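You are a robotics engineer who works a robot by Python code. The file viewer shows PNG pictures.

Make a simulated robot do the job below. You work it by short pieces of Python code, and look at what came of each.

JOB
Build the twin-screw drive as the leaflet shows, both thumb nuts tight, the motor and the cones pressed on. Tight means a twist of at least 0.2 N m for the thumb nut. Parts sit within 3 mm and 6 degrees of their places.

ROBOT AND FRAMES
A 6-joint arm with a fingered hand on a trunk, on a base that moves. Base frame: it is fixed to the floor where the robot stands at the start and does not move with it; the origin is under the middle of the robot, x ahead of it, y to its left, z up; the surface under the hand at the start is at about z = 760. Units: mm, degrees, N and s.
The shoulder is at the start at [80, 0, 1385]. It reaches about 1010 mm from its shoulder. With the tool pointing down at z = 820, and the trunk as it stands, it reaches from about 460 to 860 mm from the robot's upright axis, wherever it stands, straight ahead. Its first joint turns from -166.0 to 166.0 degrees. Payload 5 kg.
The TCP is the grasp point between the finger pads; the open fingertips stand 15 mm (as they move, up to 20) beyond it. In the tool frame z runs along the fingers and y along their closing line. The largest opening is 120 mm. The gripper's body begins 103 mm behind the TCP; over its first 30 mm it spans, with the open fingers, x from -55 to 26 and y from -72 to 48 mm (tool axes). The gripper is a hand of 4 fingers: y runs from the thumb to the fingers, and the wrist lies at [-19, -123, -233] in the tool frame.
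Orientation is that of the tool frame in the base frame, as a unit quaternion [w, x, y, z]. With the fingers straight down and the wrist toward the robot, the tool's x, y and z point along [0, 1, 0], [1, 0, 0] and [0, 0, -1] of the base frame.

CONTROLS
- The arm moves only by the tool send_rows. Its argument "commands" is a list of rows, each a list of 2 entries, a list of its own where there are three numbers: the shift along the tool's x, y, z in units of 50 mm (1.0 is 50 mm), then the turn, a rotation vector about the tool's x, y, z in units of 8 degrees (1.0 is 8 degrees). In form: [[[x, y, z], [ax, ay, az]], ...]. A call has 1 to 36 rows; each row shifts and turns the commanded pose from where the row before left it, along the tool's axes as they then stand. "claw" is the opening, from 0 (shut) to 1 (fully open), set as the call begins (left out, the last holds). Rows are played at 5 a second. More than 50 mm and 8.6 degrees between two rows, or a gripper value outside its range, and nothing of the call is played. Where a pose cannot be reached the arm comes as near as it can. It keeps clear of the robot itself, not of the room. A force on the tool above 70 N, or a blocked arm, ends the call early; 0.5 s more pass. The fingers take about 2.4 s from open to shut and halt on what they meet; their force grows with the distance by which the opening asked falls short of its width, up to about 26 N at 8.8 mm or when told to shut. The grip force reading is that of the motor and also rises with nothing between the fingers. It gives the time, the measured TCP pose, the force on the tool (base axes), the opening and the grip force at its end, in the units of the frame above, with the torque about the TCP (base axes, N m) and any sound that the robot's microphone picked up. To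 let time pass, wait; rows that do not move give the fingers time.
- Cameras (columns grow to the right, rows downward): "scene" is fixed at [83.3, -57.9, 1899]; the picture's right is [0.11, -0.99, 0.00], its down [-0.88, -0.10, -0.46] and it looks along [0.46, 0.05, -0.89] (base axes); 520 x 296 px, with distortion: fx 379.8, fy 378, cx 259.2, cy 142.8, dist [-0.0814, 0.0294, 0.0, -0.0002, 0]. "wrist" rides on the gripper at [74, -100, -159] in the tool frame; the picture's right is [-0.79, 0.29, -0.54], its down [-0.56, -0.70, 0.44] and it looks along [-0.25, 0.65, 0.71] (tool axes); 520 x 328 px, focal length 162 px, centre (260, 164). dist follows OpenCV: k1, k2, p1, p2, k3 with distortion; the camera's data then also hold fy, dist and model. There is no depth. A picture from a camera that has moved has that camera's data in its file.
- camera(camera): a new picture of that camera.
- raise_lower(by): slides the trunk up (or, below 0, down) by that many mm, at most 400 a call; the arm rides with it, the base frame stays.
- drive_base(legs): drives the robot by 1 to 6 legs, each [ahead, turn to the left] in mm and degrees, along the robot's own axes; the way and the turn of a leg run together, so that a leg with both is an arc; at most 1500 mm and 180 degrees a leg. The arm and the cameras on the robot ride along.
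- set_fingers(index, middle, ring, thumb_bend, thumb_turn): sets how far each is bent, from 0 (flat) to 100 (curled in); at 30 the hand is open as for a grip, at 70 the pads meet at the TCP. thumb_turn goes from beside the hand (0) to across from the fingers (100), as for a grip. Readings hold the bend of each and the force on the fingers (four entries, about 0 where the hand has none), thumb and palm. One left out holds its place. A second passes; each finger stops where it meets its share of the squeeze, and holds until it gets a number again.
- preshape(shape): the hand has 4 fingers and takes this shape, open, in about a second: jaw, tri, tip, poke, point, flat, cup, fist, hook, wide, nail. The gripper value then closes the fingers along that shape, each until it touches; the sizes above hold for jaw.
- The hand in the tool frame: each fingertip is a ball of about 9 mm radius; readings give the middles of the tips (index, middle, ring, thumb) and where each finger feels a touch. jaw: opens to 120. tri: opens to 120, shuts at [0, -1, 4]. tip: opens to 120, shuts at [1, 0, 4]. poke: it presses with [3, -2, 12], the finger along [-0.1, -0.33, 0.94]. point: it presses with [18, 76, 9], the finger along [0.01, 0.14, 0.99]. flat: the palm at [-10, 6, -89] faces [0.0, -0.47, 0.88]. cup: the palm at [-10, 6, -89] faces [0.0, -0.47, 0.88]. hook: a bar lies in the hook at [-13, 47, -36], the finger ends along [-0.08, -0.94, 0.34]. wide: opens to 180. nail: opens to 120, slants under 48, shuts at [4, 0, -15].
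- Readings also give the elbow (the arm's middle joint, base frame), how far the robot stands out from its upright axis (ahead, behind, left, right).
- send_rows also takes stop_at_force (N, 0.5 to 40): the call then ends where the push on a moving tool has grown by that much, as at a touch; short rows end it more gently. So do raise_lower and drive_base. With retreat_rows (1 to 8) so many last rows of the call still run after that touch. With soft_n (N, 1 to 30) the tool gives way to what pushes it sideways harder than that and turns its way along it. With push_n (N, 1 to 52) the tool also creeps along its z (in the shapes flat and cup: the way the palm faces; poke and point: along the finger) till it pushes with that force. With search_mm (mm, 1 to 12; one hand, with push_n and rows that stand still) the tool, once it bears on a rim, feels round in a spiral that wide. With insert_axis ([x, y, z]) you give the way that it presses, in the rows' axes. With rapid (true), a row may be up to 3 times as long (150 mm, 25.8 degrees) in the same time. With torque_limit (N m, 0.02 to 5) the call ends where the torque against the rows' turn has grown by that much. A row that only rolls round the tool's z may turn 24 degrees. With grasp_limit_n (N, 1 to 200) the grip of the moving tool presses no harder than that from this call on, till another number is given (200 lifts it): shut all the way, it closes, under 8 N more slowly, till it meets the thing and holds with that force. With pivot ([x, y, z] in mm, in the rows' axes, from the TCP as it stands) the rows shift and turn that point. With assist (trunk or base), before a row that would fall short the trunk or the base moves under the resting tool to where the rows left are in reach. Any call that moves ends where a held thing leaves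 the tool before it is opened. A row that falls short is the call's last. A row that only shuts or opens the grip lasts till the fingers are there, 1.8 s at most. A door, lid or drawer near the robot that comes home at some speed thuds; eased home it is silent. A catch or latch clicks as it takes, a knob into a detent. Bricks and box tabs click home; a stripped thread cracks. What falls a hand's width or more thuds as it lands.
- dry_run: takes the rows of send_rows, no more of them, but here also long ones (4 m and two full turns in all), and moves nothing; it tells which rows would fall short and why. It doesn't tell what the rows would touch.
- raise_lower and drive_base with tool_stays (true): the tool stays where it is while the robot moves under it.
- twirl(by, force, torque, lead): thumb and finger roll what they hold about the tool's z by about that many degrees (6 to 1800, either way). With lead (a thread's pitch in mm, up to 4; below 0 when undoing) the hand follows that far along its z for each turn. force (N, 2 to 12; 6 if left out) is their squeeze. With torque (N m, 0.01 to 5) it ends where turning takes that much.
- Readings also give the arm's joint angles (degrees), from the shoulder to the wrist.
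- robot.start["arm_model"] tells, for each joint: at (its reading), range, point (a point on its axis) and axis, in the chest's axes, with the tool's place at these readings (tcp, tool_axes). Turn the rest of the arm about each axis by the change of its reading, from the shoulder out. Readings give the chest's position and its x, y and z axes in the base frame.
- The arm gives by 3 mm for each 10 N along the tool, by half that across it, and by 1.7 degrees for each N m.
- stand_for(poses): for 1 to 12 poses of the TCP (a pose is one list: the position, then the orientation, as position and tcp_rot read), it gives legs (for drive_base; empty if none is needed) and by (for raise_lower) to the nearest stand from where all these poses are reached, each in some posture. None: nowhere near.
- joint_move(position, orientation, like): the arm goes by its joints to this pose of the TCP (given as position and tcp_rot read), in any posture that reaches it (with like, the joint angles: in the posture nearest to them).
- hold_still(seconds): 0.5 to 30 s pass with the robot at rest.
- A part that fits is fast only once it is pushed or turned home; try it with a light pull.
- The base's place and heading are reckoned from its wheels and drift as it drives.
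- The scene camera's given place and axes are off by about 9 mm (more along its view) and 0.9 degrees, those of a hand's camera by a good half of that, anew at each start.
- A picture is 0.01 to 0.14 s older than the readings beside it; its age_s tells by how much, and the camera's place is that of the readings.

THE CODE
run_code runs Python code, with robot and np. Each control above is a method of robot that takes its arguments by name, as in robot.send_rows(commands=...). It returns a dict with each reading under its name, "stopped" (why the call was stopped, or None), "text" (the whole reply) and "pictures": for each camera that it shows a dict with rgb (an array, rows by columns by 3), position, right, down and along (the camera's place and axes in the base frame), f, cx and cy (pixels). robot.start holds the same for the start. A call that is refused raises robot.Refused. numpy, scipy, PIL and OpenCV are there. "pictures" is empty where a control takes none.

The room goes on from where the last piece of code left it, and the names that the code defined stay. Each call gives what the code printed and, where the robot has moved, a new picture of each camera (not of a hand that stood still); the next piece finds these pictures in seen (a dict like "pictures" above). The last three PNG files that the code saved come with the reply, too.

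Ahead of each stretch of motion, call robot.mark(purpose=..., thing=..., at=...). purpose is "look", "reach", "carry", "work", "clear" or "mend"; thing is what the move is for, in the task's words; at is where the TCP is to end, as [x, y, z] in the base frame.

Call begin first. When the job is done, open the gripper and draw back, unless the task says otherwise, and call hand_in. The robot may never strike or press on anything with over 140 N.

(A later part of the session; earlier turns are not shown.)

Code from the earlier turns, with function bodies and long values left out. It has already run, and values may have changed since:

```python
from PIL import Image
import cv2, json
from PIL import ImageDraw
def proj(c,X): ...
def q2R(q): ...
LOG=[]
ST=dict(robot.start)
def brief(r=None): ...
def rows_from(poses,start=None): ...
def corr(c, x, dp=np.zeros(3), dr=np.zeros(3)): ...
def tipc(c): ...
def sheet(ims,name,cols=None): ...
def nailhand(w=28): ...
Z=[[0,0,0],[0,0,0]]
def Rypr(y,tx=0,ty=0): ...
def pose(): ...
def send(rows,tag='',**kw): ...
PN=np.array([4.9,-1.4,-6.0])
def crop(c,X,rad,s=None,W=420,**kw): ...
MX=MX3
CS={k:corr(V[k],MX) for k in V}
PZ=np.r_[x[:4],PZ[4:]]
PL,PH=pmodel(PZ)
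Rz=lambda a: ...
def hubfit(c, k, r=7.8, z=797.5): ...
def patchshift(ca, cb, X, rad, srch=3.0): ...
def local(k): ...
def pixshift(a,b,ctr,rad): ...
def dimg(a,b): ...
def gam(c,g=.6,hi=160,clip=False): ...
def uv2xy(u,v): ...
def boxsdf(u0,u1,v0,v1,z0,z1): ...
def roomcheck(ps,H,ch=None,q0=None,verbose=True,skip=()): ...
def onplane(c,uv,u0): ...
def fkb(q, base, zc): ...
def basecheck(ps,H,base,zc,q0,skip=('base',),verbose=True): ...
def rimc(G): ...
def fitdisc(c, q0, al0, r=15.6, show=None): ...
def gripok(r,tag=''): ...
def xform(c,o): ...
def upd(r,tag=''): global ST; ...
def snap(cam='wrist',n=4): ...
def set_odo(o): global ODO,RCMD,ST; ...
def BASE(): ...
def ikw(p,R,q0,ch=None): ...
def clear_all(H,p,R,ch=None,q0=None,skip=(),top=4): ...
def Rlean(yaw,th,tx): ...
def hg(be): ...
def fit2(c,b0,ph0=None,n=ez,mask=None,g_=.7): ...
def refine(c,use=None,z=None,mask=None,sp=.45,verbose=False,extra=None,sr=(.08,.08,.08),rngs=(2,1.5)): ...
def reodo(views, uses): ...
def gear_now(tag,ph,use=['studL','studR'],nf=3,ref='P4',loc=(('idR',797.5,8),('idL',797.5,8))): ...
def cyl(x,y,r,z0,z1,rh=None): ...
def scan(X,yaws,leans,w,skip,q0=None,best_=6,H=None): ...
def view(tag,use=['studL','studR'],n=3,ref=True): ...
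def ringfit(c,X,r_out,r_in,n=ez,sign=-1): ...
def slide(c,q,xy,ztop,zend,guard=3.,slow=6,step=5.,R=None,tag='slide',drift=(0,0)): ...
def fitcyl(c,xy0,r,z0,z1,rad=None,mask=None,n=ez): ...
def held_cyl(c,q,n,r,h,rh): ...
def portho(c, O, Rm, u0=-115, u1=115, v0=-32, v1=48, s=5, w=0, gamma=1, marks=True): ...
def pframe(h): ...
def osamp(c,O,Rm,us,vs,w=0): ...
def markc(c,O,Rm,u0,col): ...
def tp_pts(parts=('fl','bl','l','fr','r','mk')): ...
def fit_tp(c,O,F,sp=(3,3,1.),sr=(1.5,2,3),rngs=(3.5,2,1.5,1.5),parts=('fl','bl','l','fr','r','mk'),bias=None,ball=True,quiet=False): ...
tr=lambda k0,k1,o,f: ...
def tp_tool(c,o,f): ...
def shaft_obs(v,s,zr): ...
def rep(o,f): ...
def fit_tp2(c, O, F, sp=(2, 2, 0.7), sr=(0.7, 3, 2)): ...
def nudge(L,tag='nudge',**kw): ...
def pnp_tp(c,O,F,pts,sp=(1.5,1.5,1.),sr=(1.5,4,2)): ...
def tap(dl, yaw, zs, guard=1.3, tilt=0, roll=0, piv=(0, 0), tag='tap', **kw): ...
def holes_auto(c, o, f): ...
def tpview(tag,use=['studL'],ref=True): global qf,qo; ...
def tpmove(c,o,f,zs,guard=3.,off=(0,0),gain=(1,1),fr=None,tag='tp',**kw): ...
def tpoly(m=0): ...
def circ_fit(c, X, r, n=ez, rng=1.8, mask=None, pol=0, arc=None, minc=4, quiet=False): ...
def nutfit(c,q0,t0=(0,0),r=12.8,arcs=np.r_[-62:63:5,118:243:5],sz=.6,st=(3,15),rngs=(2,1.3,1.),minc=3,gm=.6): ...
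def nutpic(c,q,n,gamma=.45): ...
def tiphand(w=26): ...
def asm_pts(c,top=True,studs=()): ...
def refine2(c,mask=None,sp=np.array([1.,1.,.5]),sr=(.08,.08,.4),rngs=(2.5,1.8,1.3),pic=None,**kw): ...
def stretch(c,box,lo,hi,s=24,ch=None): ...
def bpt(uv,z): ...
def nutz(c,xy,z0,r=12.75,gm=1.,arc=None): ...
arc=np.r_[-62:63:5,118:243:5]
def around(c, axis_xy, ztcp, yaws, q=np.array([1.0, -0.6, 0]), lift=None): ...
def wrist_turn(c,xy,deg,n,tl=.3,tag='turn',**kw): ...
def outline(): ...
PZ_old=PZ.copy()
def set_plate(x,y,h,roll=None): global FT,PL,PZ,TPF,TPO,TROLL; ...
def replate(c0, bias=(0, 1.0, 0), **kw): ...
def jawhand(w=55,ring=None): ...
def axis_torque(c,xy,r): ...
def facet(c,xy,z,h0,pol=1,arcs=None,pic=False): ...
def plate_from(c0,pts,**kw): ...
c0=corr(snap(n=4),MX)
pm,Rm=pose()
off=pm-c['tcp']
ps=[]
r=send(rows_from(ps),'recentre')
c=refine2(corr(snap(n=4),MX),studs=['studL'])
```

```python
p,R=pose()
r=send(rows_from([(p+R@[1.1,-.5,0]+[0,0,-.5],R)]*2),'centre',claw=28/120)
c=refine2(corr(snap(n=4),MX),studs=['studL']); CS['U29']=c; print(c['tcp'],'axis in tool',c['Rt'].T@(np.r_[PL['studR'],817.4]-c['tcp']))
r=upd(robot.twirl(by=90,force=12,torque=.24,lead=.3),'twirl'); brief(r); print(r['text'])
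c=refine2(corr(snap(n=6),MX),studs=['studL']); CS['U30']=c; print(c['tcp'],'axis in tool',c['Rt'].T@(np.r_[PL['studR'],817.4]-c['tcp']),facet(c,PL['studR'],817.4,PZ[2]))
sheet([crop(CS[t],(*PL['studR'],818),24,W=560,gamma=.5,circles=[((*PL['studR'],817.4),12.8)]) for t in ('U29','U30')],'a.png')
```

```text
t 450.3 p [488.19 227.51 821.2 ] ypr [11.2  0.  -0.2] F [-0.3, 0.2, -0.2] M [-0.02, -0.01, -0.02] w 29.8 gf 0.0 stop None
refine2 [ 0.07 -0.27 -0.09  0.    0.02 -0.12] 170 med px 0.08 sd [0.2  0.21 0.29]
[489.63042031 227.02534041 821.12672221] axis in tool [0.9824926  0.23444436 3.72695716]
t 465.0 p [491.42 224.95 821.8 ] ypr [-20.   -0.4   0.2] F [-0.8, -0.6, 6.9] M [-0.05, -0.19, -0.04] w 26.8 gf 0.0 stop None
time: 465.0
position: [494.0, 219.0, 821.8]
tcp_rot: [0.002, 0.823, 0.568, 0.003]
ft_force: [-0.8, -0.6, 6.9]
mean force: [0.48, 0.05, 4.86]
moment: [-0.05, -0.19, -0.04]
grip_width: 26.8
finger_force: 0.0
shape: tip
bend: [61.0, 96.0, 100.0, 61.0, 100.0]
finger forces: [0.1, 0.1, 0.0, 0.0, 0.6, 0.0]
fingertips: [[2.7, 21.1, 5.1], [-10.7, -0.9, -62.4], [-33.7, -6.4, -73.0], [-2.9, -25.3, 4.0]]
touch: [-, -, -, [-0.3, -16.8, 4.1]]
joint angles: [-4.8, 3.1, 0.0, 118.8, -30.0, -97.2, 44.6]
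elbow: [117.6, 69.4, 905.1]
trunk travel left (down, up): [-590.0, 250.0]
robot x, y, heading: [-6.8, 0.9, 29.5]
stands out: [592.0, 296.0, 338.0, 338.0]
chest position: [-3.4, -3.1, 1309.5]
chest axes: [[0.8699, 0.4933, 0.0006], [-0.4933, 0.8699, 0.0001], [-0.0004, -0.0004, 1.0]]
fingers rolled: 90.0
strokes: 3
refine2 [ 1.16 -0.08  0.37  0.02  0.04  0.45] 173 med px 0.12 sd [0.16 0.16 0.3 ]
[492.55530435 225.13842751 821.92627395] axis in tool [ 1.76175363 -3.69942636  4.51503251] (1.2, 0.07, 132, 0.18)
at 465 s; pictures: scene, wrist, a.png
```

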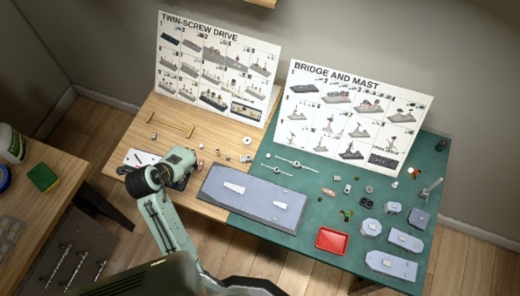

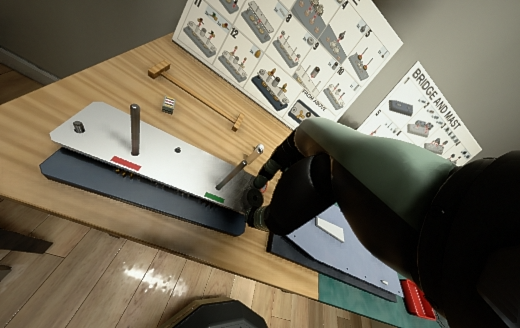

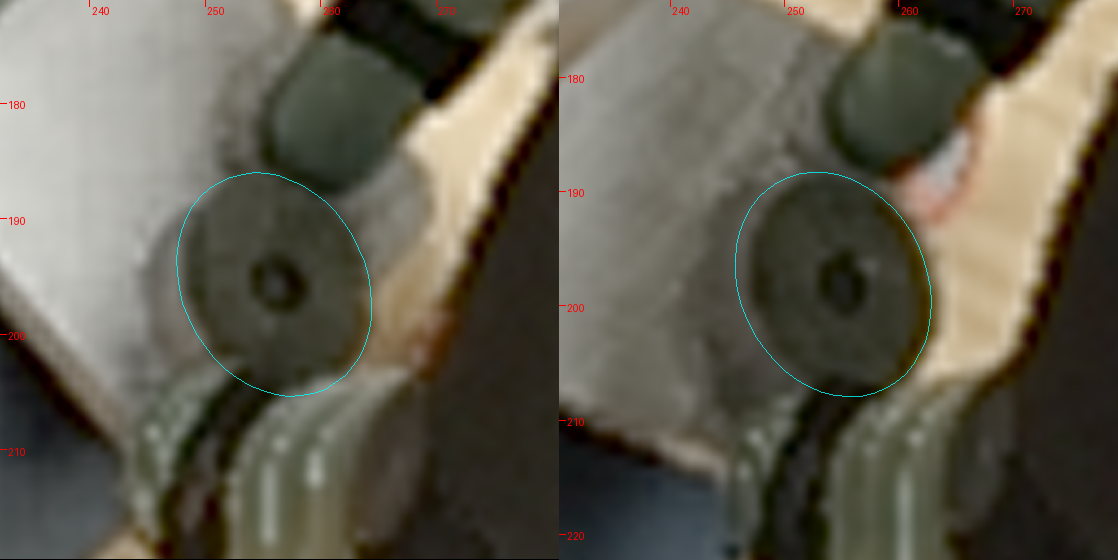

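```python
print(PN)
for tag,r_ in LOG:
    if r_.get('shape')=='nail': print(tag,r_['time'],r_['position'][2],'w',r_['grip_width'],[r_['fingertips'][i] for i in (0,3)],r_.get('touch') and [r_['touch'][i] for i in (0,3)],[r_['finger forces'][i] for i in (0,4)],r_['ft_force'][2])
print([k for k,v in CS.items() if 'tips' in v and v['tips'][0][2]<-8])
```

```text
[ 4.9 -1.4 -6. ]
nail 5.2 960.7 w 113.0 [[0.7, 68.5, 2.8], [-0.2, -70.0, 2.0]] None [0.1, 0.0] -1.1
C 9.1 863.5 w 28.0 [[3.9, 21.9, -15.1], [2.6, -23.7, -16.2]] None [0.0, 0.0] 0.1
D 11.8 784.2 w 27.2 [[3.6, 22.9, -14.7], [3.0, -23.9, -17.1]] None [0.0, 0.0] -0.2
E 12.7 761.5 w 27.2 [[3.6, 22.9, -14.7], [3.0, -23.9, -17.1]] None [0.0, 0.0] 0.3
touch 13.8 756.6 w 27.2 [[3.6, 22.9, -14.7], [3.0, -23.9, -17.1]] None [0.0, 0.0] 0.6
touch 15.2 755.1 w 27.2 [[3.6, 22.9, -14.7], [3.0, -23.9, -17.1]] [[8.9, 17.0, -5.7], None] [3.4, 0.0] 3.9
shut 17.3 755.5 w 9.0 [[6.5, 12.1, -15.2], [3.2, -16.3, -17.0]] [[5.2, 5.9, -9.8], [3.9, -10.2, -11.6]] [5.1, 4.7] 3.0
lift 18.5 785.5 w 8.3 [[6.5, 12.1, -15.2], [3.2, -16.3, -17.0]] [[4.2, 4.7, -8.1], [3.1, -9.6, -7.6]] [3.8, 3.7] 0.4
F 20.9 831.5 w 8.3 [[6.5, 12.1, -15.2], [3.2, -16.3, -17.0]] [[3.9, 4.7, -7.4], [4.2, -9.4, -8.3]] [3.6, 3.6] -0.1
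G 22.0 789.0 w 8.3 [[6.5, 12.1, -15.2], [3.2, -16.3, -17.0]] [[4.6, 5.0, -7.5], [4.3, -10.1, -8.1]] [3.5, 3.5] 0.5
G2 22.8 785.1 w 8.3 [[6.5, 12.1, -15.2], [3.2, -16.3, -17.0]] [[3.9, 5.2, -7.7], [4.1, -9.9, -8.0]] [3.5, 3.6] -0.3
ins 23.7 785.4 w 8.1 [[6.5, 12.1, -15.2], [3.2, -16.3, -17.0]] [[4.2, 4.3, -7.5], [3.8, -9.1, -8.5]] [3.8, 3.8] 0.0
ins 25.5 772.5 w 8.1 [[6.5, 12.1, -15.2], [3.2, -16.3, -17.0]] [[4.6, 5.7, -7.4], [3.5, -10.1, -8.0]] [3.7, 3.7] 0.1
open 26.9 772.7 w 26.4 [[4.5, 21.9, -14.6], [3.0, -23.2, -16.5]] None [0.0, 0.0] -0.1
H 30.7 825.8 w 26.4 [[4.5, 21.9, -14.6], [3.0, -23.2, -16.5]] None [0.0, 0.1] -0.1
I 32.0 764.7 w 26.4 [[4.5, 21.9, -14.6], [3.0, -23.2, -16.5]] None [0.0, 0.1] -0.1
w3 33.3 756.6 w 26.5 [[4.5, 21.9, -14.6], [3.0, -23.2, -16.5]] [[8.4, 17.3, -5.4], None] [0.3, 0.0] -0.5
w3 34.2 753.4 w 26.6 [[4.5, 21.9, -14.6], [3.0, -23.2, -16.5]] [[9.3, 15.9, -6.4], None] [3.4, 0.0] 3.8
w3 35.9 752.6 w 10.3 [[5.2, 13.4, -14.7], [3.8, -17.2, -16.6]] [[5.3, 6.3, -11.1], [4.1, -9.4, -11.8]] [4.1, 4.4] 3.0
lift 37.1 785.4 w 8.9 [[5.3, 12.3, -14.7], [3.8, -17.2, -16.6]] [[4.2, 6.0, -7.7], [2.5, -9.9, -8.2]] [3.1, 3.1] 0.5
J 41.1 800.3 w 8.1 [[5.3, 12.3, -14.7], [3.5, -15.6, -16.4]] [[5.3, 6.0, -7.4], [4.9, -9.5, -8.4]] [4.1, 4.2] -0.3
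ins 43.3 774.0 w 8.0 [[5.3, 12.3, -14.7], [3.5, -15.6, -16.4]] [[5.0, 5.8, -6.7], [4.2, -9.9, -6.7]] [4.1, 5.0] 0.5
open 44.8 774.1 w 24.6 [[3.6, 21.9, -15.2], [3.0, -22.2, -16.6]] None [0.0, 0.1] 0.6
K 48.6 777.1 w 24.6 [[3.6, 21.9, -15.2], [3.0, -22.2, -16.6]] None [0.0, 0.0] -0.3
w2 50.7 755.2 w 24.3 [[4.0, 20.6, -15.6], [3.0, -22.2, -16.6]] [[9.6, 16.2, -4.8], None] [1.8, 0.0] 1.4
w2 51.3 755.1 w 24.3 [[4.0, 20.6, -15.6], [3.0, -22.2, -16.6]] [[9.4, 15.8, -4.9], None] [2.7, 0.0] 2.8
w2 53.2 754.7 w 9.3 [[4.9, 11.9, -14.3], [3.5, -16.8, -17.0]] [[5.4, 6.1, -9.9], [4.5, -10.3, -11.7]] [5.1, 4.6] 4.6
lift 54.7 791.9 w 7.7 [[5.2, 11.0, -14.3], [2.9, -17.7, -15.9]] [[3.9, 4.6, -7.0], [4.4, -11.1, -8.4]] [4.1, 4.3] -0.8
M 58.7 802.4 w 7.0 [[5.2, 11.0, -14.3], [2.9, -17.7, -15.9]] [[3.7, 4.5, -7.7], [3.4, -10.7, -7.1]] [4.5, 4.8] -0.5
ins 60.1 795.9 w 7.6 [[5.2, 11.0, -14.3], [2.9, -17.7, -15.9]] [[4.1, 6.0, -7.8], [3.7, -11.2, -7.2]] [3.9, 4.2] -0.6
ins 61.4 793.0 w 7.5 [[5.2, 11.0, -14.3], [2.9, -17.7, -15.9]] [[5.0, 5.1, -7.2], [4.7, -10.7, -6.5]] [2.5, 3.4] 0.3
nudge 61.9 793.8 w 7.5 [[5.2, 11.0, -14.3], [2.9, -17.7, -15.9]] [[3.4, 4.3, -7.4], [5.0, -10.4, -6.8]] [2.5, 2.8] 0.3
ins 63.7 774.5 w 7.5 [[5.2, 11.0, -14.3], [2.9, -17.7, -15.9]] [[3.6, 4.3, -7.2], [2.9, -9.9, -6.8]] [2.5, 3.5] 0.8
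open 64.9 774.4 w 23.3 [[4.6, 21.5, -14.5], [2.5, -22.7, -16.4]] None [0.0, 0.1] -0.4
N 70.7 937.6 w 24.1 [[4.6, 21.5, -14.5], [2.5, -22.7, -16.4]] None [0.1, 0.0] 0.2
trunk 73.0 793.9 w 24.1 [[4.6, 21.5, -14.5], [2.5, -22.7, -16.4]] None [0.0, 0.0] -0.3
P 74.3 760.0 w 24.1 [[4.6, 21.5, -14.5], [2.5, -22.7, -16.4]] None [0.1, 0.0] -0.5
w4 75.5 753.8 w 23.9 [[4.6, 21.5, -14.5], [2.5, -22.7, -16.4]] [None, [-2.3, -14.1, -6.2]] [0.0, 0.7] 0.7
w4 77.7 753.8 w 7.2 [[5.5, 11.3, -13.8], [3.0, -16.8, -16.8]] [[6.2, 4.8, -9.8], [5.0, -10.0, -8.8]] [4.8, 4.7] 4.0
lift 78.9 784.8 w 7.0 [[5.5, 11.3, -13.8], [2.7, -16.2, -17.0]] [[8.3, 6.3, -6.2], [8.5, -9.6, -6.5]] [4.3, 4.2] 0.0
Q 85.3 791.3 w 6.7 [[5.5, 11.3, -13.8], [2.7, -16.2, -17.0]] [[9.6, 5.8, -6.1], [8.9, -9.9, -6.6]] [3.8, 3.9] 0.0
Q2 85.9 785.0 w 6.7 [[5.5, 11.3, -13.8], [2.7, -16.2, -17.0]] [[8.9, 6.7, -6.5], [8.1, -9.8, -6.9]] [3.8, 3.9] -0.4
ins 87.4 782.6 w 6.0 [[4.6, 10.0, -15.2], [3.1, -17.3, -15.5]] [[8.2, 5.0, -7.1], [6.8, -11.2, -7.6]] [4.4, 4.7] 0.6
ins 89.0 771.7 w 5.5 [[5.2, 11.8, -13.9], [3.1, -16.1, -14.9]] [[6.6, 5.4, -7.3], [6.8, -10.0, -7.0]] [5.9, 4.9] 1.0
open 90.5 770.8 w 23.6 [[4.1, 19.7, -14.0], [2.5, -23.0, -15.8]] None [0.0, 0.1] -0.5
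up 91.8 850.7 w 23.5 [[4.1, 19.7, -14.0], [2.6, -20.6, -15.7]] None [0.0, 0.1] -0.4
['C', 'D', 'E', 'F', 'L1', 'G', 'H', 'I', 'J', 'L3', 'K', 'M', 'N', 'O', 'P', 'Q']
at 465 s; pictures: none, as the robot has not moved
```

```python
robot.mark(purpose='mend',thing='thumb nut',at=[490,223,807])
RCMD=q2R(ST['tcp_rot']); pm,Rm=pose(); QN=np.array([4.3,-1.7,0.])
c0=corr(snap(n=4),MX); replate(c0,bias=(0,0,0),studs=['studL'])
ps=[]; 
for y,z,a in ((-19,827,.2),(-12,831,.5),(-4,834,.8),(4,835,1),(10,835,1)):
    R=Rypr(y); t_=np.r_[PL['studR'],z]-R@QN; ps.append((np.r_[(pm+(t_-pm)*a)[:2],z],R))
r=send(rows_from(ps),'up',claw=44/120)
r=upd(robot.preshape(shape='nail'),'nail'); brief(r)
pm,R=pose(); tgt=np.r_[PL['studR'],815.]-R@QN
ps=[(pm+(tgt-pm)*a,R) for a in (0,.05,.1,.2,.35,.5,.65,.8,.92,1)]
print(clear_all(nailhand(28),tgt-[0,0,9],R,top=4))
r=send(rows_from(ps),'down',claw=29/120); print(r['finger forces'],r.get('touch'),r['fingertips'])
c=refine2(corr(snap(n=4),MX),studs=['studL']); CS['U31']=c; print(c['tcp'],'axis in tool',c['Rt'].T@(np.r_[PL['studR'],817.4]-c['tcp']),facet(c,PL['studR'],817.4,PZ[2]))
crop(c,(*PL['studR'],820),32,W=800,gamma=.5,circles=[((*PL['studR'],817.4),12.8)]+tipc(c),name='a.png')
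```

```text
refine2 [ 1.21 -0.09  0.32  0.02  0.04  0.47] 173 med px 0.12 sd [0.16 0.16 0.3 ]
plate [505.8  318.51  79.15]
t 466.5 p [491.83 224.26 834.1 ] ypr [ 9.9  0.2 -0.1] F [0.3, 0.8, -0.6] M [-0.02, -0.03, 0.01] w 42.9 gf 0.1 stop None
t 467.4 p [492.13 224.26 833.9 ] ypr [ 9.7  0.2 -0.1] F [-0.2, -0.4, -0.7] M [0.02, 0.01, -0.02] w 118.2 gf 0.1 stop None
([(1.2, 'studR'), (7.1, 'tp'), (29.5, 'sh2'), (36.8, 'plate')], array([  4.68180515,  -1.70883525,   0.        , 121.91068028,
        -9.35888739, -84.31467873,  13.51892085]), np.float64(1.0248169009064113e-12))
t 471.5 p [491.33 224.65 814.6 ] ypr [ 9.7  0.2 -0.1] F [-0.1, -0.1, -0.5] M [0.0, 0.0, -0.01] w 29.2 gf 0.0 stop None
[0.0, 0.0, 0.1, 0.0, 0.0, 0.0] None [[3.2, 23.5, -14.8], [-12.5, -4.7, -56.6], [-32.4, -7.3, -66.2], [3.7, -25.1, -16.6]]
refine2 [-0.72 -0.03  0.77  0.05  0.02  0.06] 170 med px 0.13 sd [0.2  0.2  0.29]
[490.3604531  225.26483286 814.98079083] axis in tool [ 3.16250626 -1.36377901 -2.4122043 ] (26.7, 0.12, 110, 0.37)
at 471 s; pictures: scene, wrist, a.png
```

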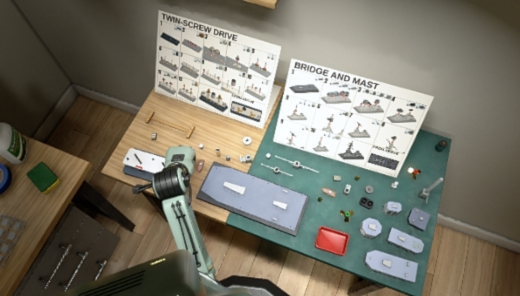

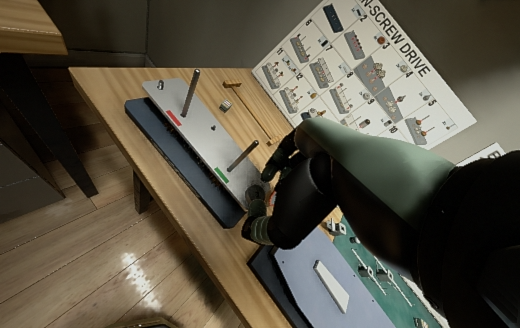

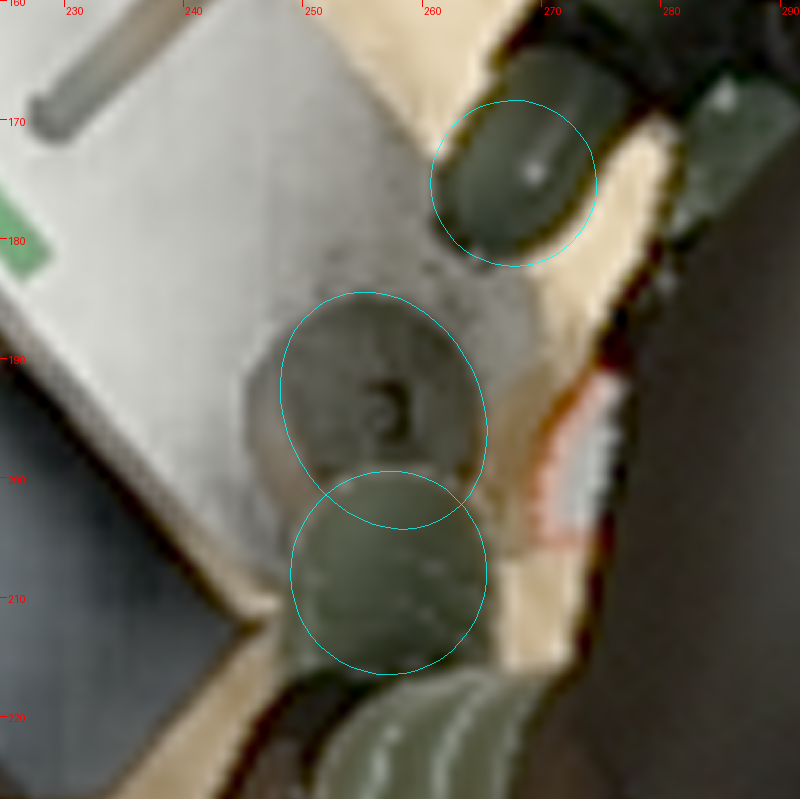

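```python
robot.mark(purpose='work',thing='thumb nut',at=[490,224,806])
p,R=pose(); d=R@[-.7,0,0]*[1,1,0]
r=send(rows_from([(p+d+[0,0,-z],R) for z in (2,5,7.5,9)]),'down',stop_at_force=2.5); print(r['finger forces'],r.get('touch'))
r=send([Z]*4,'pinch',claw=15/120); print(r['finger forces'],r.get('touch'),r['fingertips'],r.get('mean force'))
c=refine2(corr(snap(n=4),MX),studs=['studL']); CS['U32']=c; print(c['tcp'],'axis in tool',c['Rt'].T@(np.r_[PL['studR'],817.4]-c['tcp']))
crop(c,(*PL['studR'],820),32,W=800,gamma=.5,circles=[((*PL['studR'],817.4),12.8)]+tipc(c),name='a.png')
```

```text
t 472.7 p [490.33 224.34 806.3 ] ypr [ 9.7  0.2 -0.1] F [-0.6, 0.3, -0.1] M [0.01, 0.05, -0.03] w 29.2 gf 0.0 stop None
[0.0, 0.0, 0.0, 0.0, 0.0, 0.1] None
t 474.4 p [488.53 224.31 808.1 ] ypr [10.1  0.1 -0.1] F [-1.3, -0.1, 2.6] M [0.02, 0.04, -0.02] w 19.6 gf 4.7 stop None
[4.1, 0.0, 0.0, 0.0, 5.2, 0.1] [[5.0, 11.7, -10.5], None, None, [3.6, -14.1, -10.9]] [[4.3, 18.0, -15.1], [-11.7, -4.5, -59.7], [-33.0, -8.3, -70.7], [3.2, -21.4, -16.4]] [-0.72, -0.1, 1.02]
refine2 [ 0.51 -0.89 -0.03 -0.01  0.03 -0.14] 164 med px 0.08 sd [0.21 0.23 0.31]
[489.76336764 224.02984014 808.01570083] axis in tool [ 4.27764955 -0.54254428 -9.38405194]
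at 474 s; pictures: scene, wrist, a.png
```

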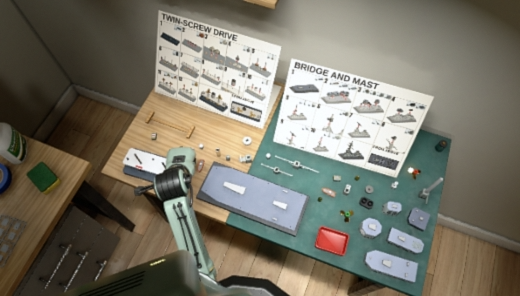

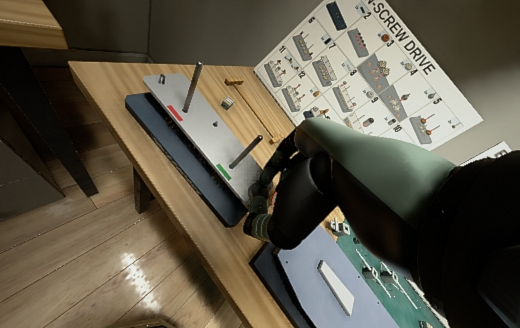

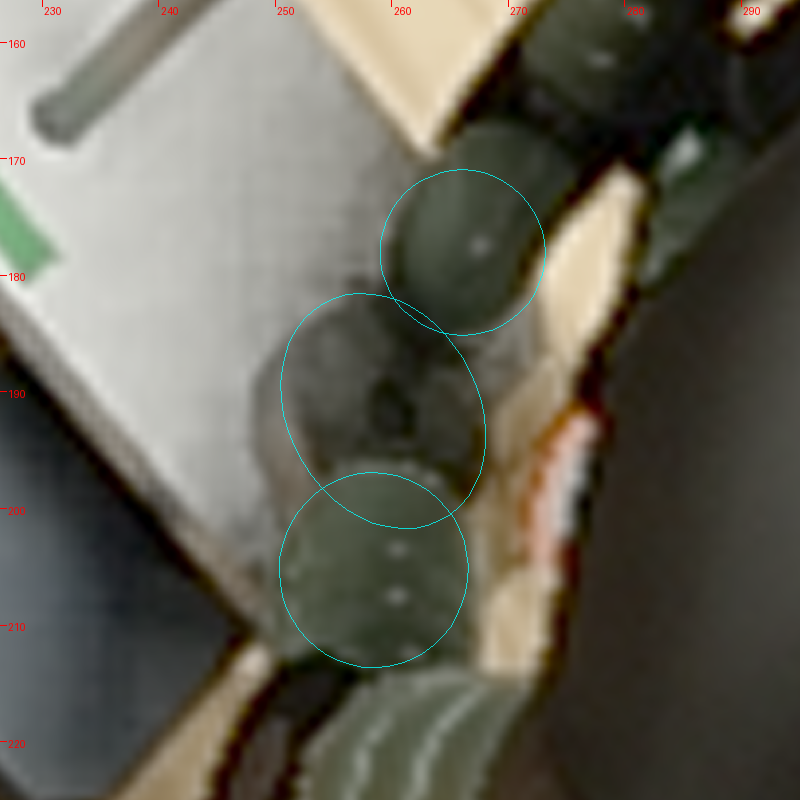

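```python
p,R=pose()
r=send(rows_from([(p+[0,0,-1.],R)])+[Z]*4,'squeeze',claw=9/120); print(r['finger forces'],r.get('touch'),r['fingertips'],r.get('mean force'))
c=refine2(corr(snap(n=4),MX),studs=['studL']); CS['U33']=c; print(c['tcp'],'axis in tool',c['Rt'].T@(np.r_[PL['studR'],817.4]-c['tcp']))
crop(c,(*PL['studR'],820),32,W=800,gamma=.5,circles=[((*PL['studR'],817.4),12.8)]+tipc(c),name='a.png')
```

```text
t 475.6 p [488.43 224.21 807.9 ] ypr [10.1  0.1 -0.1] F [-2.1, 0.4, 4.3] M [0.04, -0.01, -0.04] w 19.6 gf 5.2 stop None
[4.7, 0.0, 0.0, 0.0, 6.1, 0.0] [[4.7, 12.1, -11.0], None, None, [2.7, -13.4, -10.8]] [[4.3, 18.0, -15.1], [-11.7, -4.5, -59.7], [-32.9, -7.6, -68.7], [3.2, -21.4, -16.4]] [-1.09, -0.51, 3.87]
refine2 [ 0.51 -0.85 -0.01 -0.01  0.03 -0.14] 162 med px 0.08 sd [0.21 0.23 0.31]
[489.68212041 224.01546271 807.86644903] axis in tool [ 4.28181698 -0.4507314  -9.53142554]
at 476 s; pictures: scene, wrist, a.png
```

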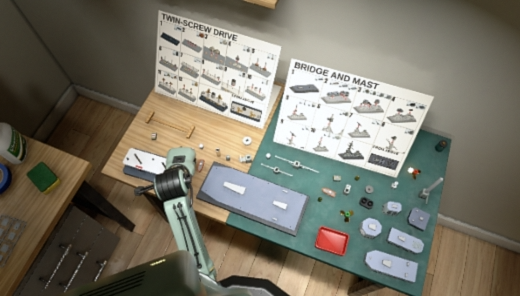

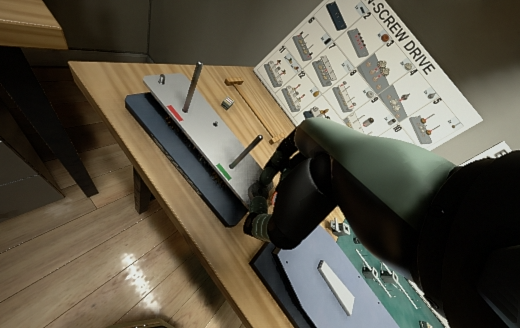

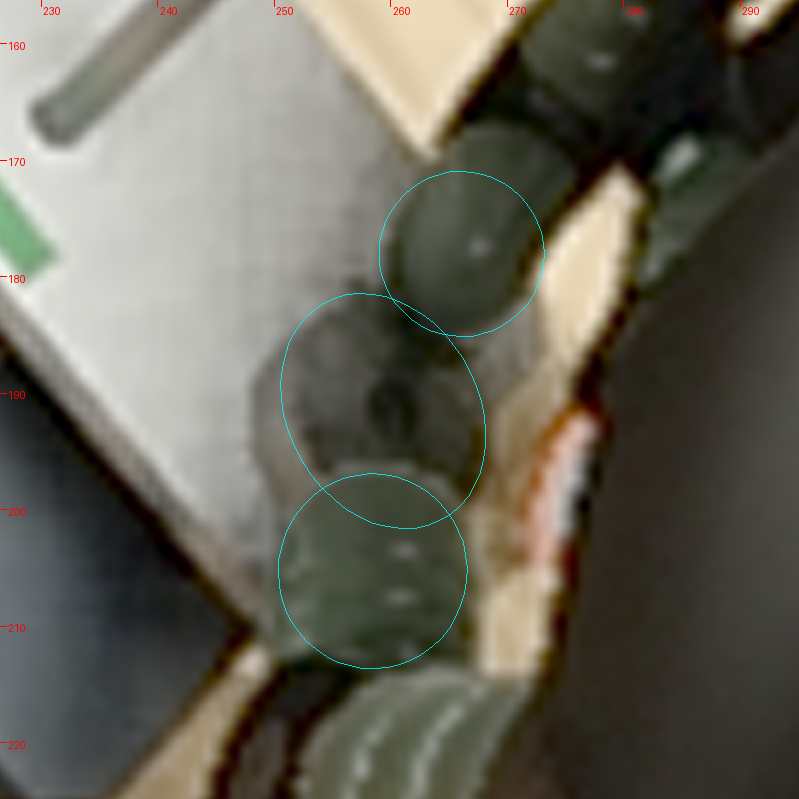

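```python
m0=[ST['moment'][2]]
r=wrist_turn(c,PL['studR'],18,5,tl=.3); print(r['fingertips'])
for i in range(2):
    r=upd(robot.hold_still(seconds=.5),'hold'); brief(r); print(r['finger forces'],r.get('touch'))
c=refine2(corr(snap(n=4),MX),studs=['studL']); CS['U34']=c; print(c['tcp'],'axis in tool',c['Rt'].T@(np.r_[PL['studR'],817.4]-c['tcp']))
sheet([stretch(CS[t],(243,170,280,207),0,90,15) for t in ('U33','U34')],'a.png')
print(facet(CS['U33'],PL['studR'],817.4,PZ[2],arcs=[(0,55),(180,55)]),facet(c,PL['studR'],817.4,PZ[2],arcs=[(0,55),(180,55)]))
```

```text
t 476.9 p [489.44 223.53 807.3 ] ypr [-7.5  0.   0.2] F [-0.9, -1.6, 5.1] M [0.02, 0.0, 0.09] w 19.7 gf 4.9 stop None
[5.4, 0.0, 0.0, 0.0, 7.2, 0.1] [[3.1, 11.7, -9.6], None, None, [3.0, -14.0, -10.8]]
[[4.3, 18.0, -15.1], [-11.7, -4.5, -59.7], [-32.9, -7.6, -68.7], [0.9, -19.8, -17.3]]
t 477.4 p [489.45 223.33 807.4 ] ypr [-7.8 -0.1  0.2] F [0.6, -1.5, 5.5] M [0.04, 0.0, 0.11] w 19.6 gf 5.4 stop None
[5.0, 0.0, 0.1, 0.1, 6.7, 0.0] [[2.9, 12.0, -11.3], None, None, [1.8, -13.4, -11.0]]
t 477.9 p [489.45 223.23 807.6 ] ypr [-7.8 -0.1  0.2] F [-0.3, -1.4, 4.6] M [0.05, 0.02, 0.09] w 19.5 gf 4.5 stop None
[4.5, 0.0, 0.0, 0.1, 5.9, 0.1] [[2.3, 11.8, -10.3], None, None, [3.7, -13.3, -11.0]]
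refine2 [-0.84 -0.14  0.96  0.05  0.03  0.09] 168 med px 0.12 sd [0.19 0.18 0.3 ]
[489.11299077 223.37247666 807.4172383 ] axis in tool [ 4.68794313 -1.27652243 -9.96248534]
(24.8, 0.15, 72, 0.42) (9.2, 0.07, 78, 0.23)
at 478 s; pictures: scene, wrist, a.png
```

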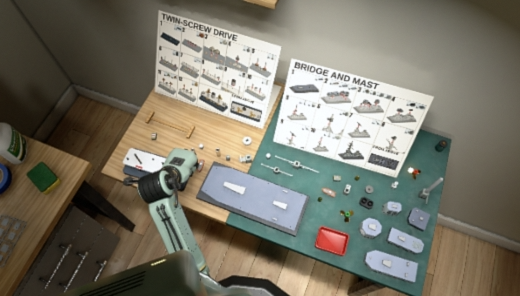

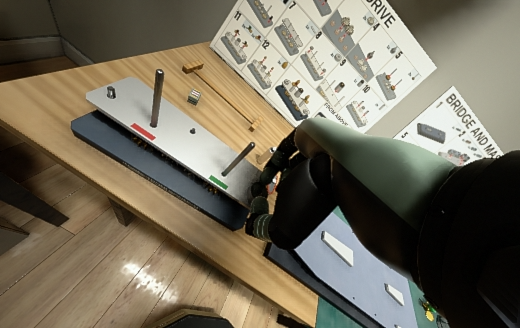

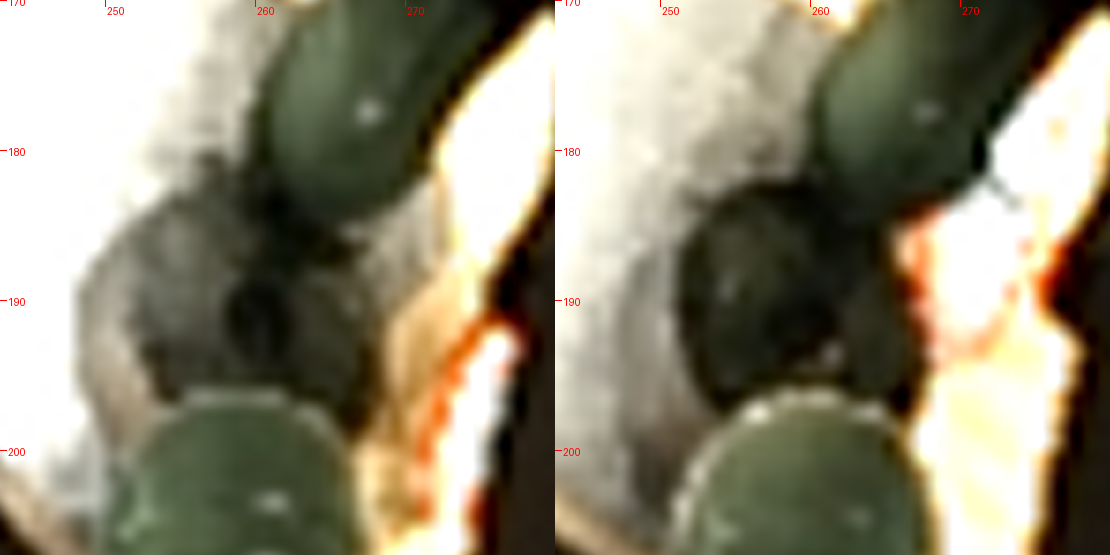

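```python
PZ_now=PZ.copy()
hist={'U6':PZ_old,'U7':PZ_old,'U8':PZ_old,'U9':PZ_old,'U13':None,'U14':None,'U19':None,'U20':None,'U22':None,'U23':None,'U28':None,'U29':None,'U30':None,'U31':None}
poses_={**{k:PZ_old[:3] for k in ('U6','U7','U8','U9')},**{k:(502.65,327.11,75.24) for k in ('U13','U14','U19','U20')},**{k:(506.25,318.53,79.62) for k in ('U22','U23','U28','U29','U30')},'U31':PZ_now[:3]}
ims=[]
for k,z in poses_.items():
    set_plate(*z); v=refine2(corr(CS[k],MX),studs=['studL'],sp=np.array([2.,2.,.5])); print(k,end=' '); 
    nutz(v,np.array(PL['studR']),817.5 if k not in('U6','U7') else 820,arc=arc)
    if k in ('U7','U9','U14','U20','U28','U29','U30','U31'):
        I=crop(v,(*PL['studR'],815),14,W=290,gamma=.45,circles=[((*PL['studR'],815),2.5)]); ImageDraw.Draw(I).text((250,275),k,fill=(255,255,0)); ims.append(I)
set_plate(*PZ_now[:3]); sheet(ims,'a.png',cols=4)
```

```text
refine2 [-1.09  1.05 -0.14  0.   -0.02  0.06] 168 med px 0.09 sd [0.21 0.2  0.3 ]
U6 nut [  0.01   0.01 821.42  12.55] 42
refine2 [-0.46  1.   -0.11  0.02 -0.03 -0.08] 166 med px 0.12 sd [0.21 0.2  0.3 ]
U7 nut [  0.1    0.21 820.04  12.59] 43
refine2 [0.18 0.74 0.3  0.02 0.04 0.13] 172 med px 0.12 sd [0.16 0.14 0.28]
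U8 nut [ -0.27  -0.14 818.6   12.46] 50
refine2 [-0.28  1.54  0.24  0.04  0.02  0.1 ] 163 med px 0.12 sd [0.22 0.21 0.3 ]
U9 nut [  0.02   0.05 818.01  12.64] 50
refine2 [-0.05  0.98  0.96  0.06  0.04 -0.01] 176 med px 0.15 sd [0.15 0.14 0.3 ]
U13 nut [ -0.19  -0.06 818.02  12.52] 28
refine2 [ 0.07  0.96 -0.23 -0.02  0.03  0.08] 167 med px 0.11 sd [0.23 0.22 0.3 ]
U14 nut [  0.01   0.01 817.56  12.43] 50
refine2 [-0.48  0.38  0.45  0.03  0.04  0.09] 168 med px 0.13 sd [0.17 0.15 0.3 ]
U19 nut [ -0.17  -0.1  817.98  12.35] 36
refine2 [-0.04  1.69  0.53  0.03 -0.01  0.09] 163 med px 0.06 sd [0.23 0.2  0.28]
U20 nut [ -0.03  -0.08 817.97  12.55] 48
refine2 [-0.    0.98  0.77  0.05 -0.01  0.  ] 160 med px 0.08 sd [0.27 0.29 0.36]
U22 nut [ -0.1   -0.18 816.52  14.14] 34
refine2 [-0.33  0.87  0.45  0.03  0.02 -0.09] 168 med px 0.09 sd [0.21 0.19 0.3 ]
U23 nut [ -0.03  -0.03 818.6   12.85] 46
refine2 [-0.32 -0.86 -0.17 -0.    0.02 -0.01] 171 med px 0.08 sd [0.2  0.21 0.29]
U28 nut [ -0.05  -0.12 817.93  12.58] 48
refine2 [ 0.07 -0.28 -0.09  0.    0.02 -0.12] 170 med px 0.08 sd [0.21 0.21 0.29]
U29 nut [ -0.01  -0.03 818.14  12.51] 45
refine2 [ 1.18 -0.08  0.34  0.02  0.04  0.45] 173 med px 0.12 sd [0.16 0.16 0.3 ]
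U30 nut [ -0.43  -0.31 819.21  12.47] 48
refine2 [-0.74 -0.04  0.8   0.05  0.02  0.06] 170 med px 0.13 sd [0.2  0.21 0.29]
U31 nut [  0.02   0.05 817.5   12.58] 39
at 478 s; pictures: a.png
```

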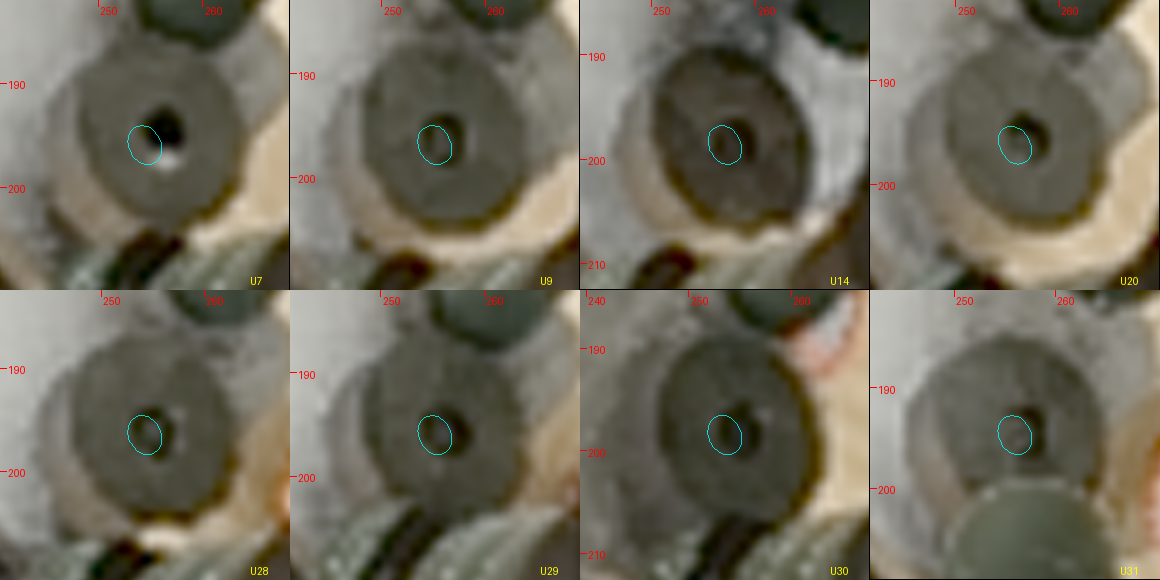

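```python
p,R=pose()
r=send(rows_from([(p+[0,0,-z],R) for z in (1,2,3,3,3)]),'press'); print(r['finger forces'],r.get('touch'),r['fingertips'],r.get('mean force'))
c=refine2(corr(snap(n=4),MX),studs=['studL']); CS['U35']=c; print(c['tcp'],'axis in tool',c['Rt'].T@(np.r_[PL['studR'],817.8]-c['tcp']))
if np.hypot(*r['mean force'][:2])<4:
    r=wrist_turn(c,PL['studR'],14,4,tl=.2); print(r['fingertips'])
    c=refine2(corr(snap(n=4),MX),studs=['studL']); CS['U36']=c; print(c['tcp'],'axis in tool',c['Rt'].T@(np.r_[PL['studR'],817.8]-c['tcp']),axis_torque(c,PL['studR'],r))
sheet([stretch(v,(243,170,280,207),0,90,15) for v in (CS['U35'],c)],'a.png')
```

```text
t 478.9 p [489.45 223.43 807.2 ] ypr [-8.  -0.2  0.3] F [-1.8, -3.8, 9.3] M [0.07, -0.03, 0.1] w 19.9 gf 4.8 stop None
[6.4, 0.0, 0.1, 0.0, 9.9, 0.0] [[3.2, 11.7, -9.6], None, None, [3.5, -14.1, -10.2]] [[4.3, 18.0, -15.1], [-11.7, -4.5, -59.7], [-32.9, -7.6, -68.7], [0.9, -19.8, -17.3]] [-1.37, -2.99, 10.45]
refine2 [-0.06 -0.1   0.57  0.03  0.04 -0.02] 166 med px 0.12 sd [0.19 0.18 0.29]
[488.86722028 223.41875358 807.35881956] axis in tool [  4.69350199  -0.99887805 -10.41633333]
t 480.1 p [487.05 223.39 806.7 ] ypr [-21.8   0.1   0.3] F [-2.2, -2.9, 8.1] M [0.08, 0.01, 0.09] w 20.2 gf 5.1 stop None
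[5.3, 0.1, 0.1, 0.0, 9.9, 0.1] [[5.1, 12.1, -11.7], None, None, [3.1, -14.0, -11.2]]
[[4.3, 18.0, -15.1], [-11.7, -4.5, -59.7], [-32.9, -7.6, -68.7], [0.9, -19.8, -17.3]]
refine2 [ 0.17 -0.82  0.72  0.03  0.04  0.18] 170 med px 0.12 sd [0.17 0.14 0.28]
[487.29768791 222.75138554 806.72698901] axis in tool [  5.51535462  -0.91174379 -11.04071107] 0.08157267383352032
at 480 s; pictures: scene, wrist, a.png
```

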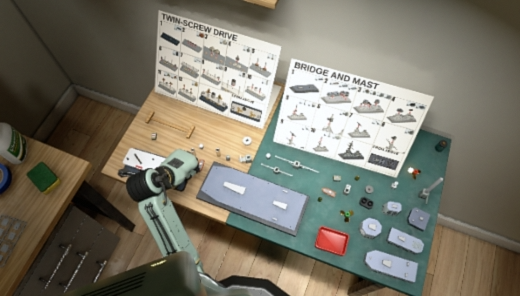

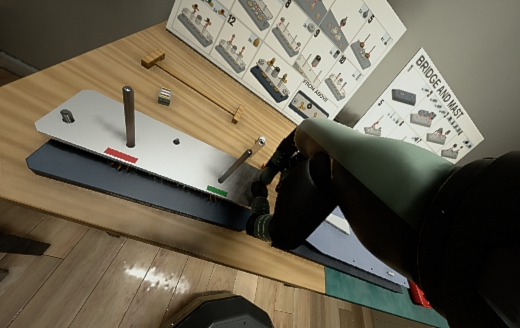

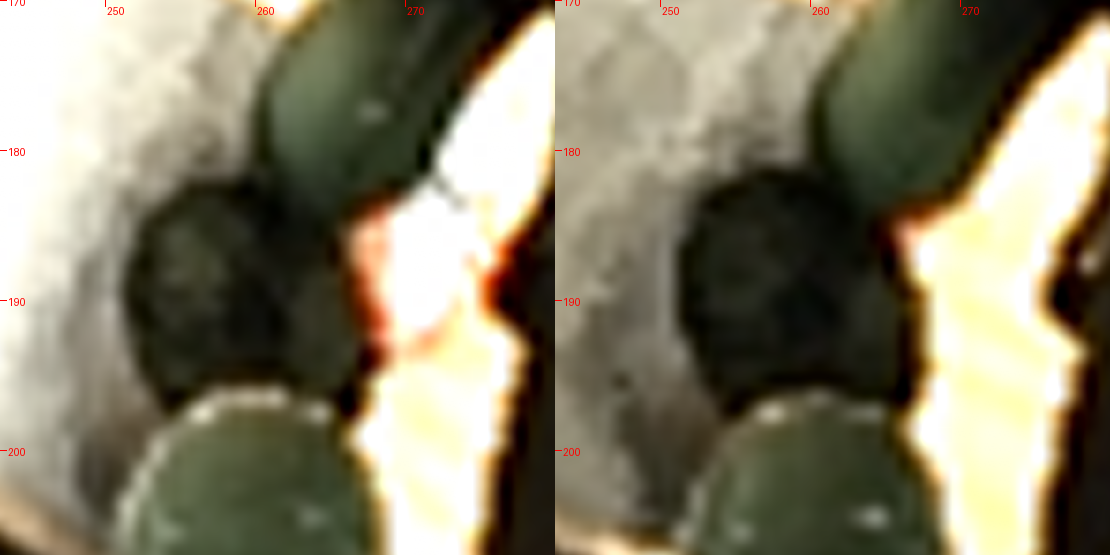

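```python
cc=dict(CS['U36']); cc['rgb']=snap(n=16)['rgb']
def radial(v,xy,z,gm=1.):
    az=np.arange(0,360,3.); E=np.c_[np.cos(np.radians(az)),np.sin(np.radians(az)),0*az]@v['Rt'].T*[1,1,0]; X=np.r_[xy,z]; rs=np.arange(9,16.01,.1)
    u=proj(v,X+rs[None,:,None]*E[:,None]).astype(np.float32)-.5
    g=cv2.remap(np.asarray(v['rgb'],np.float32).mean(2),u[...,0],u[...,1],cv2.INTER_CUBIC); return az,rs,g
ims=[]
for t,v in (('U33',CS['U33']),('U34',CS['U34']),('U35',CS['U35']),('U36',cc)):
    az,rs,g=radial(v,PL['studR'],817.8); gr=np.abs(np.gradient(np.sqrt(np.clip(g,0,None)+3),axis=1)); gr/=gr.max(1,keepdims=True)+1e-6
    I=Image.fromarray((gr.T[::-1]*255).astype(np.uint8)).resize((1080,210),Image.BICUBIC).convert('RGB'); d=ImageDraw.Draw(I)
    for a in range(0,360,30): d.line([(a*3,0),(a*3,210)],fill=(255,0,0)); d.text((a*3+2,2),str(a),fill=(255,255,0))
    d.text((5,190),t,fill=(0,255,0)); ims.append(I); print(t,facet(v,PL['studR'],817.8,PZ[2],arcs=[(20,55)]),facet(v,PL['studR'],817.8,PZ[2],arcs=[(20,55),(190,45)]))
sheet(ims,'a.png',cols=1)
```

```text
U33 (25.4, 0.44, 32, 0.46) (23.6, 0.24, 61, 0.39)
U34 (4.7, 0.03, 44, 0.12) (6.8, 0.04, 70, 0.11)
U35 (22.0, 0.12, 44, 0.04) (22.0, 0.12, 70, 0.09)
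U36 (28.9, 0.13, 44, 0.13) (26.6, 0.12, 69, 0.12)
at 480 s; pictures: a.png
```

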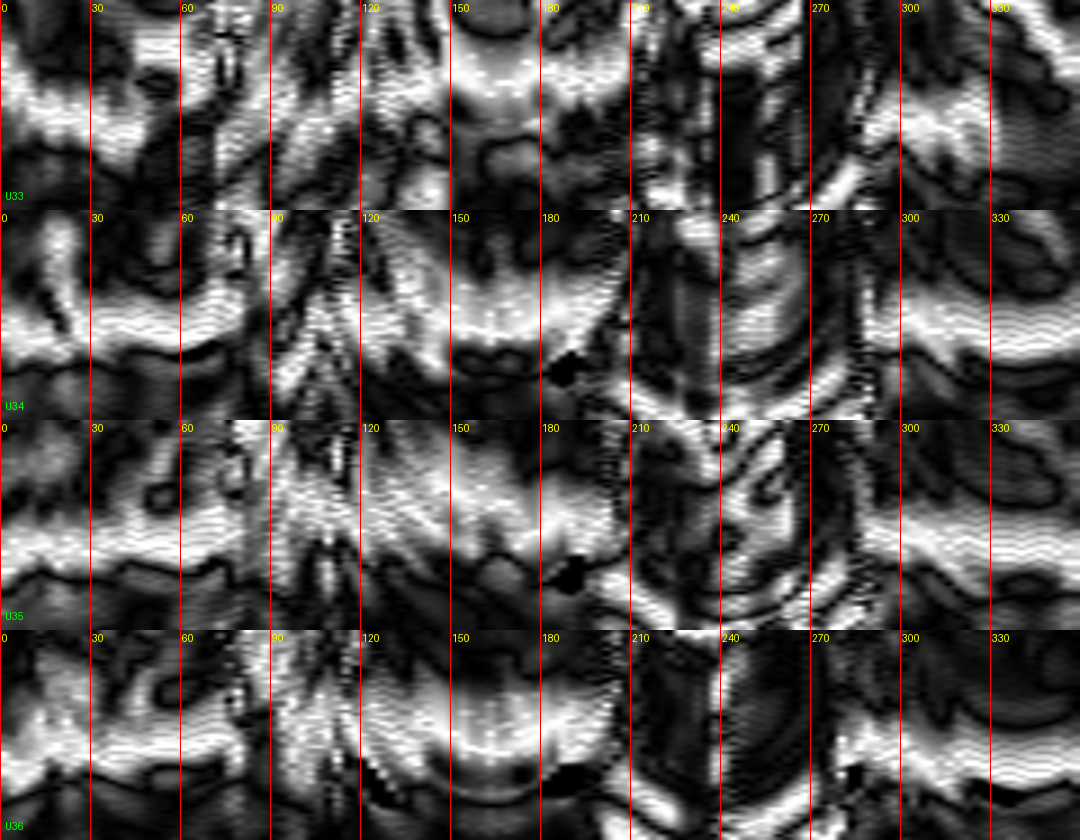

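```python
c=CS['U36']; pm,Rm=pose(); off=pm-c['tcp']; off[2]=0; ps=[]
# the command lies about 3 mm under the loaded hand
for y,z in ((-22,809.5),(-22,809.5),(-15,809),(-7,808),(1,807),(8,805.5),(12,804.5),(12,804.3)):
    R=Rypr(y); ps.append((np.r_[PL['studR'],z]-R@np.array([4.1,-1.1,0])+off,R))
r=send(rows_from(ps),'back',claw=30/120); print(r['finger forces'],r.get('touch'),r['fingertips'])
c=refine2(corr(snap(n=4),MX),studs=['studL']); CS['U37']=c; print(c['tcp'],'axis in tool',c['Rt'].T@(np.r_[PL['studR'],817.8]-c['tcp']),facet(c,PL['studR'],817.8,PZ[2],arcs=[(10,55),(185,50)]))
crop(c,(*PL['studR'],820),32,W=800,gamma=.5,circles=[((*PL['studR'],817.8),12.8)]+tipc(c),name='a.png')
```

```text
t 481.8 p [490.93 224.45 800.2 ] ypr [12.   0.1  0.2] F [-0.1, 0.0, -0.3] M [0.0, 0.01, 0.02] w 30.5 gf 0.1 stop None
[0.0, 0.0, 0.1, 0.1, 0.0, 0.0] None [[4.0, 24.4, -15.6], [-11.1, -4.5, -55.6], [-32.5, -8.3, -66.3], [1.7, -25.9, -17.2]]
refine2 [-1.31  0.61  0.86  0.06  0.02 -0.15] 163 med px 0.11 sd [0.22 0.24 0.31]
[490.51137614 225.41092923 800.39259468] axis in tool [  3.13259454  -1.46233966 -17.39697765] (26.2, 0.09, 80, 0.14)
at 482 s; pictures: scene, wrist, a.png
```

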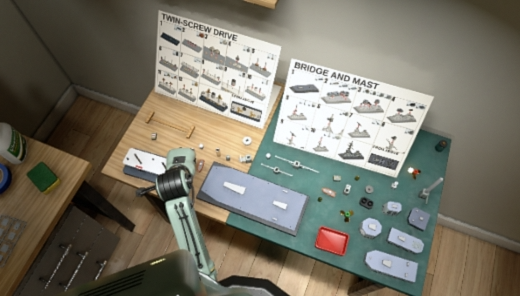

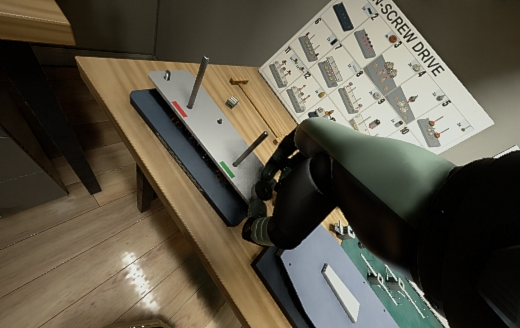

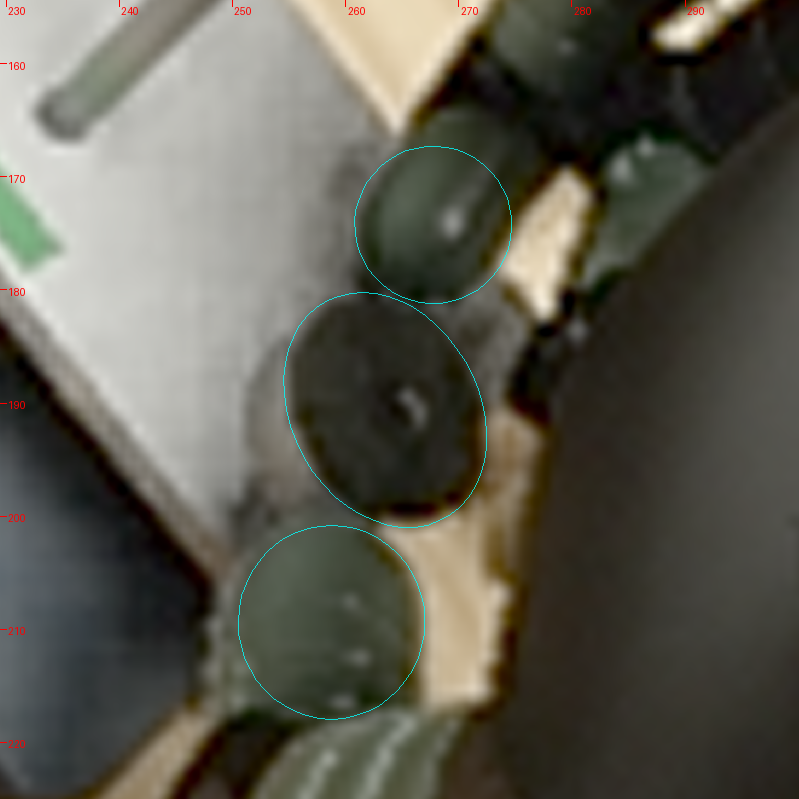

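```python
r=send([Z]*6,'grip',claw=13/120,grasp_limit_n=18); print(r['finger forces'],r.get('touch'),r['fingertips'],r.get('mean force'))
c=refine2(corr(snap(n=4),MX),studs=['studL']); CS['U38']=c; print(c['tcp'],'axis in tool',c['Rt'].T@(np.r_[PL['studR'],817.8]-c['tcp']))
crop(c,(*PL['studR'],820),32,W=800,gamma=.5,circles=[((*PL['studR'],817.8),12.8)]+tipc(c),name='a.png')
```

```text
t 483.7 p [490.43 224.24 800.1 ] ypr [12.   0.1  0.1] F [-2.9, -0.6, -0.6] M [0.01, -0.03, -0.01] w 20.0 gf 17.8 stop None
[14.9, 0.0, 0.1, 0.1, 17.3, 0.1] [[4.2, 11.8, -15.0], None, None, [2.4, -14.3, -17.0]] [[4.7, 17.8, -14.7], [-11.8, -4.0, -69.0], [-32.4, -5.7, -77.0], [3.3, -21.5, -17.0]] [-1.16, -0.45, 0.11]
refine2 [-0.06 -0.15  0.82  0.04  0.02  0.06] 164 med px 0.09 sd [0.22 0.24 0.31]
[490.15746251 224.96232417 800.29983314] axis in tool [  3.514547    -0.98594135 -17.4900132 ]
at 484 s; pictures: scene, wrist, a.png
```

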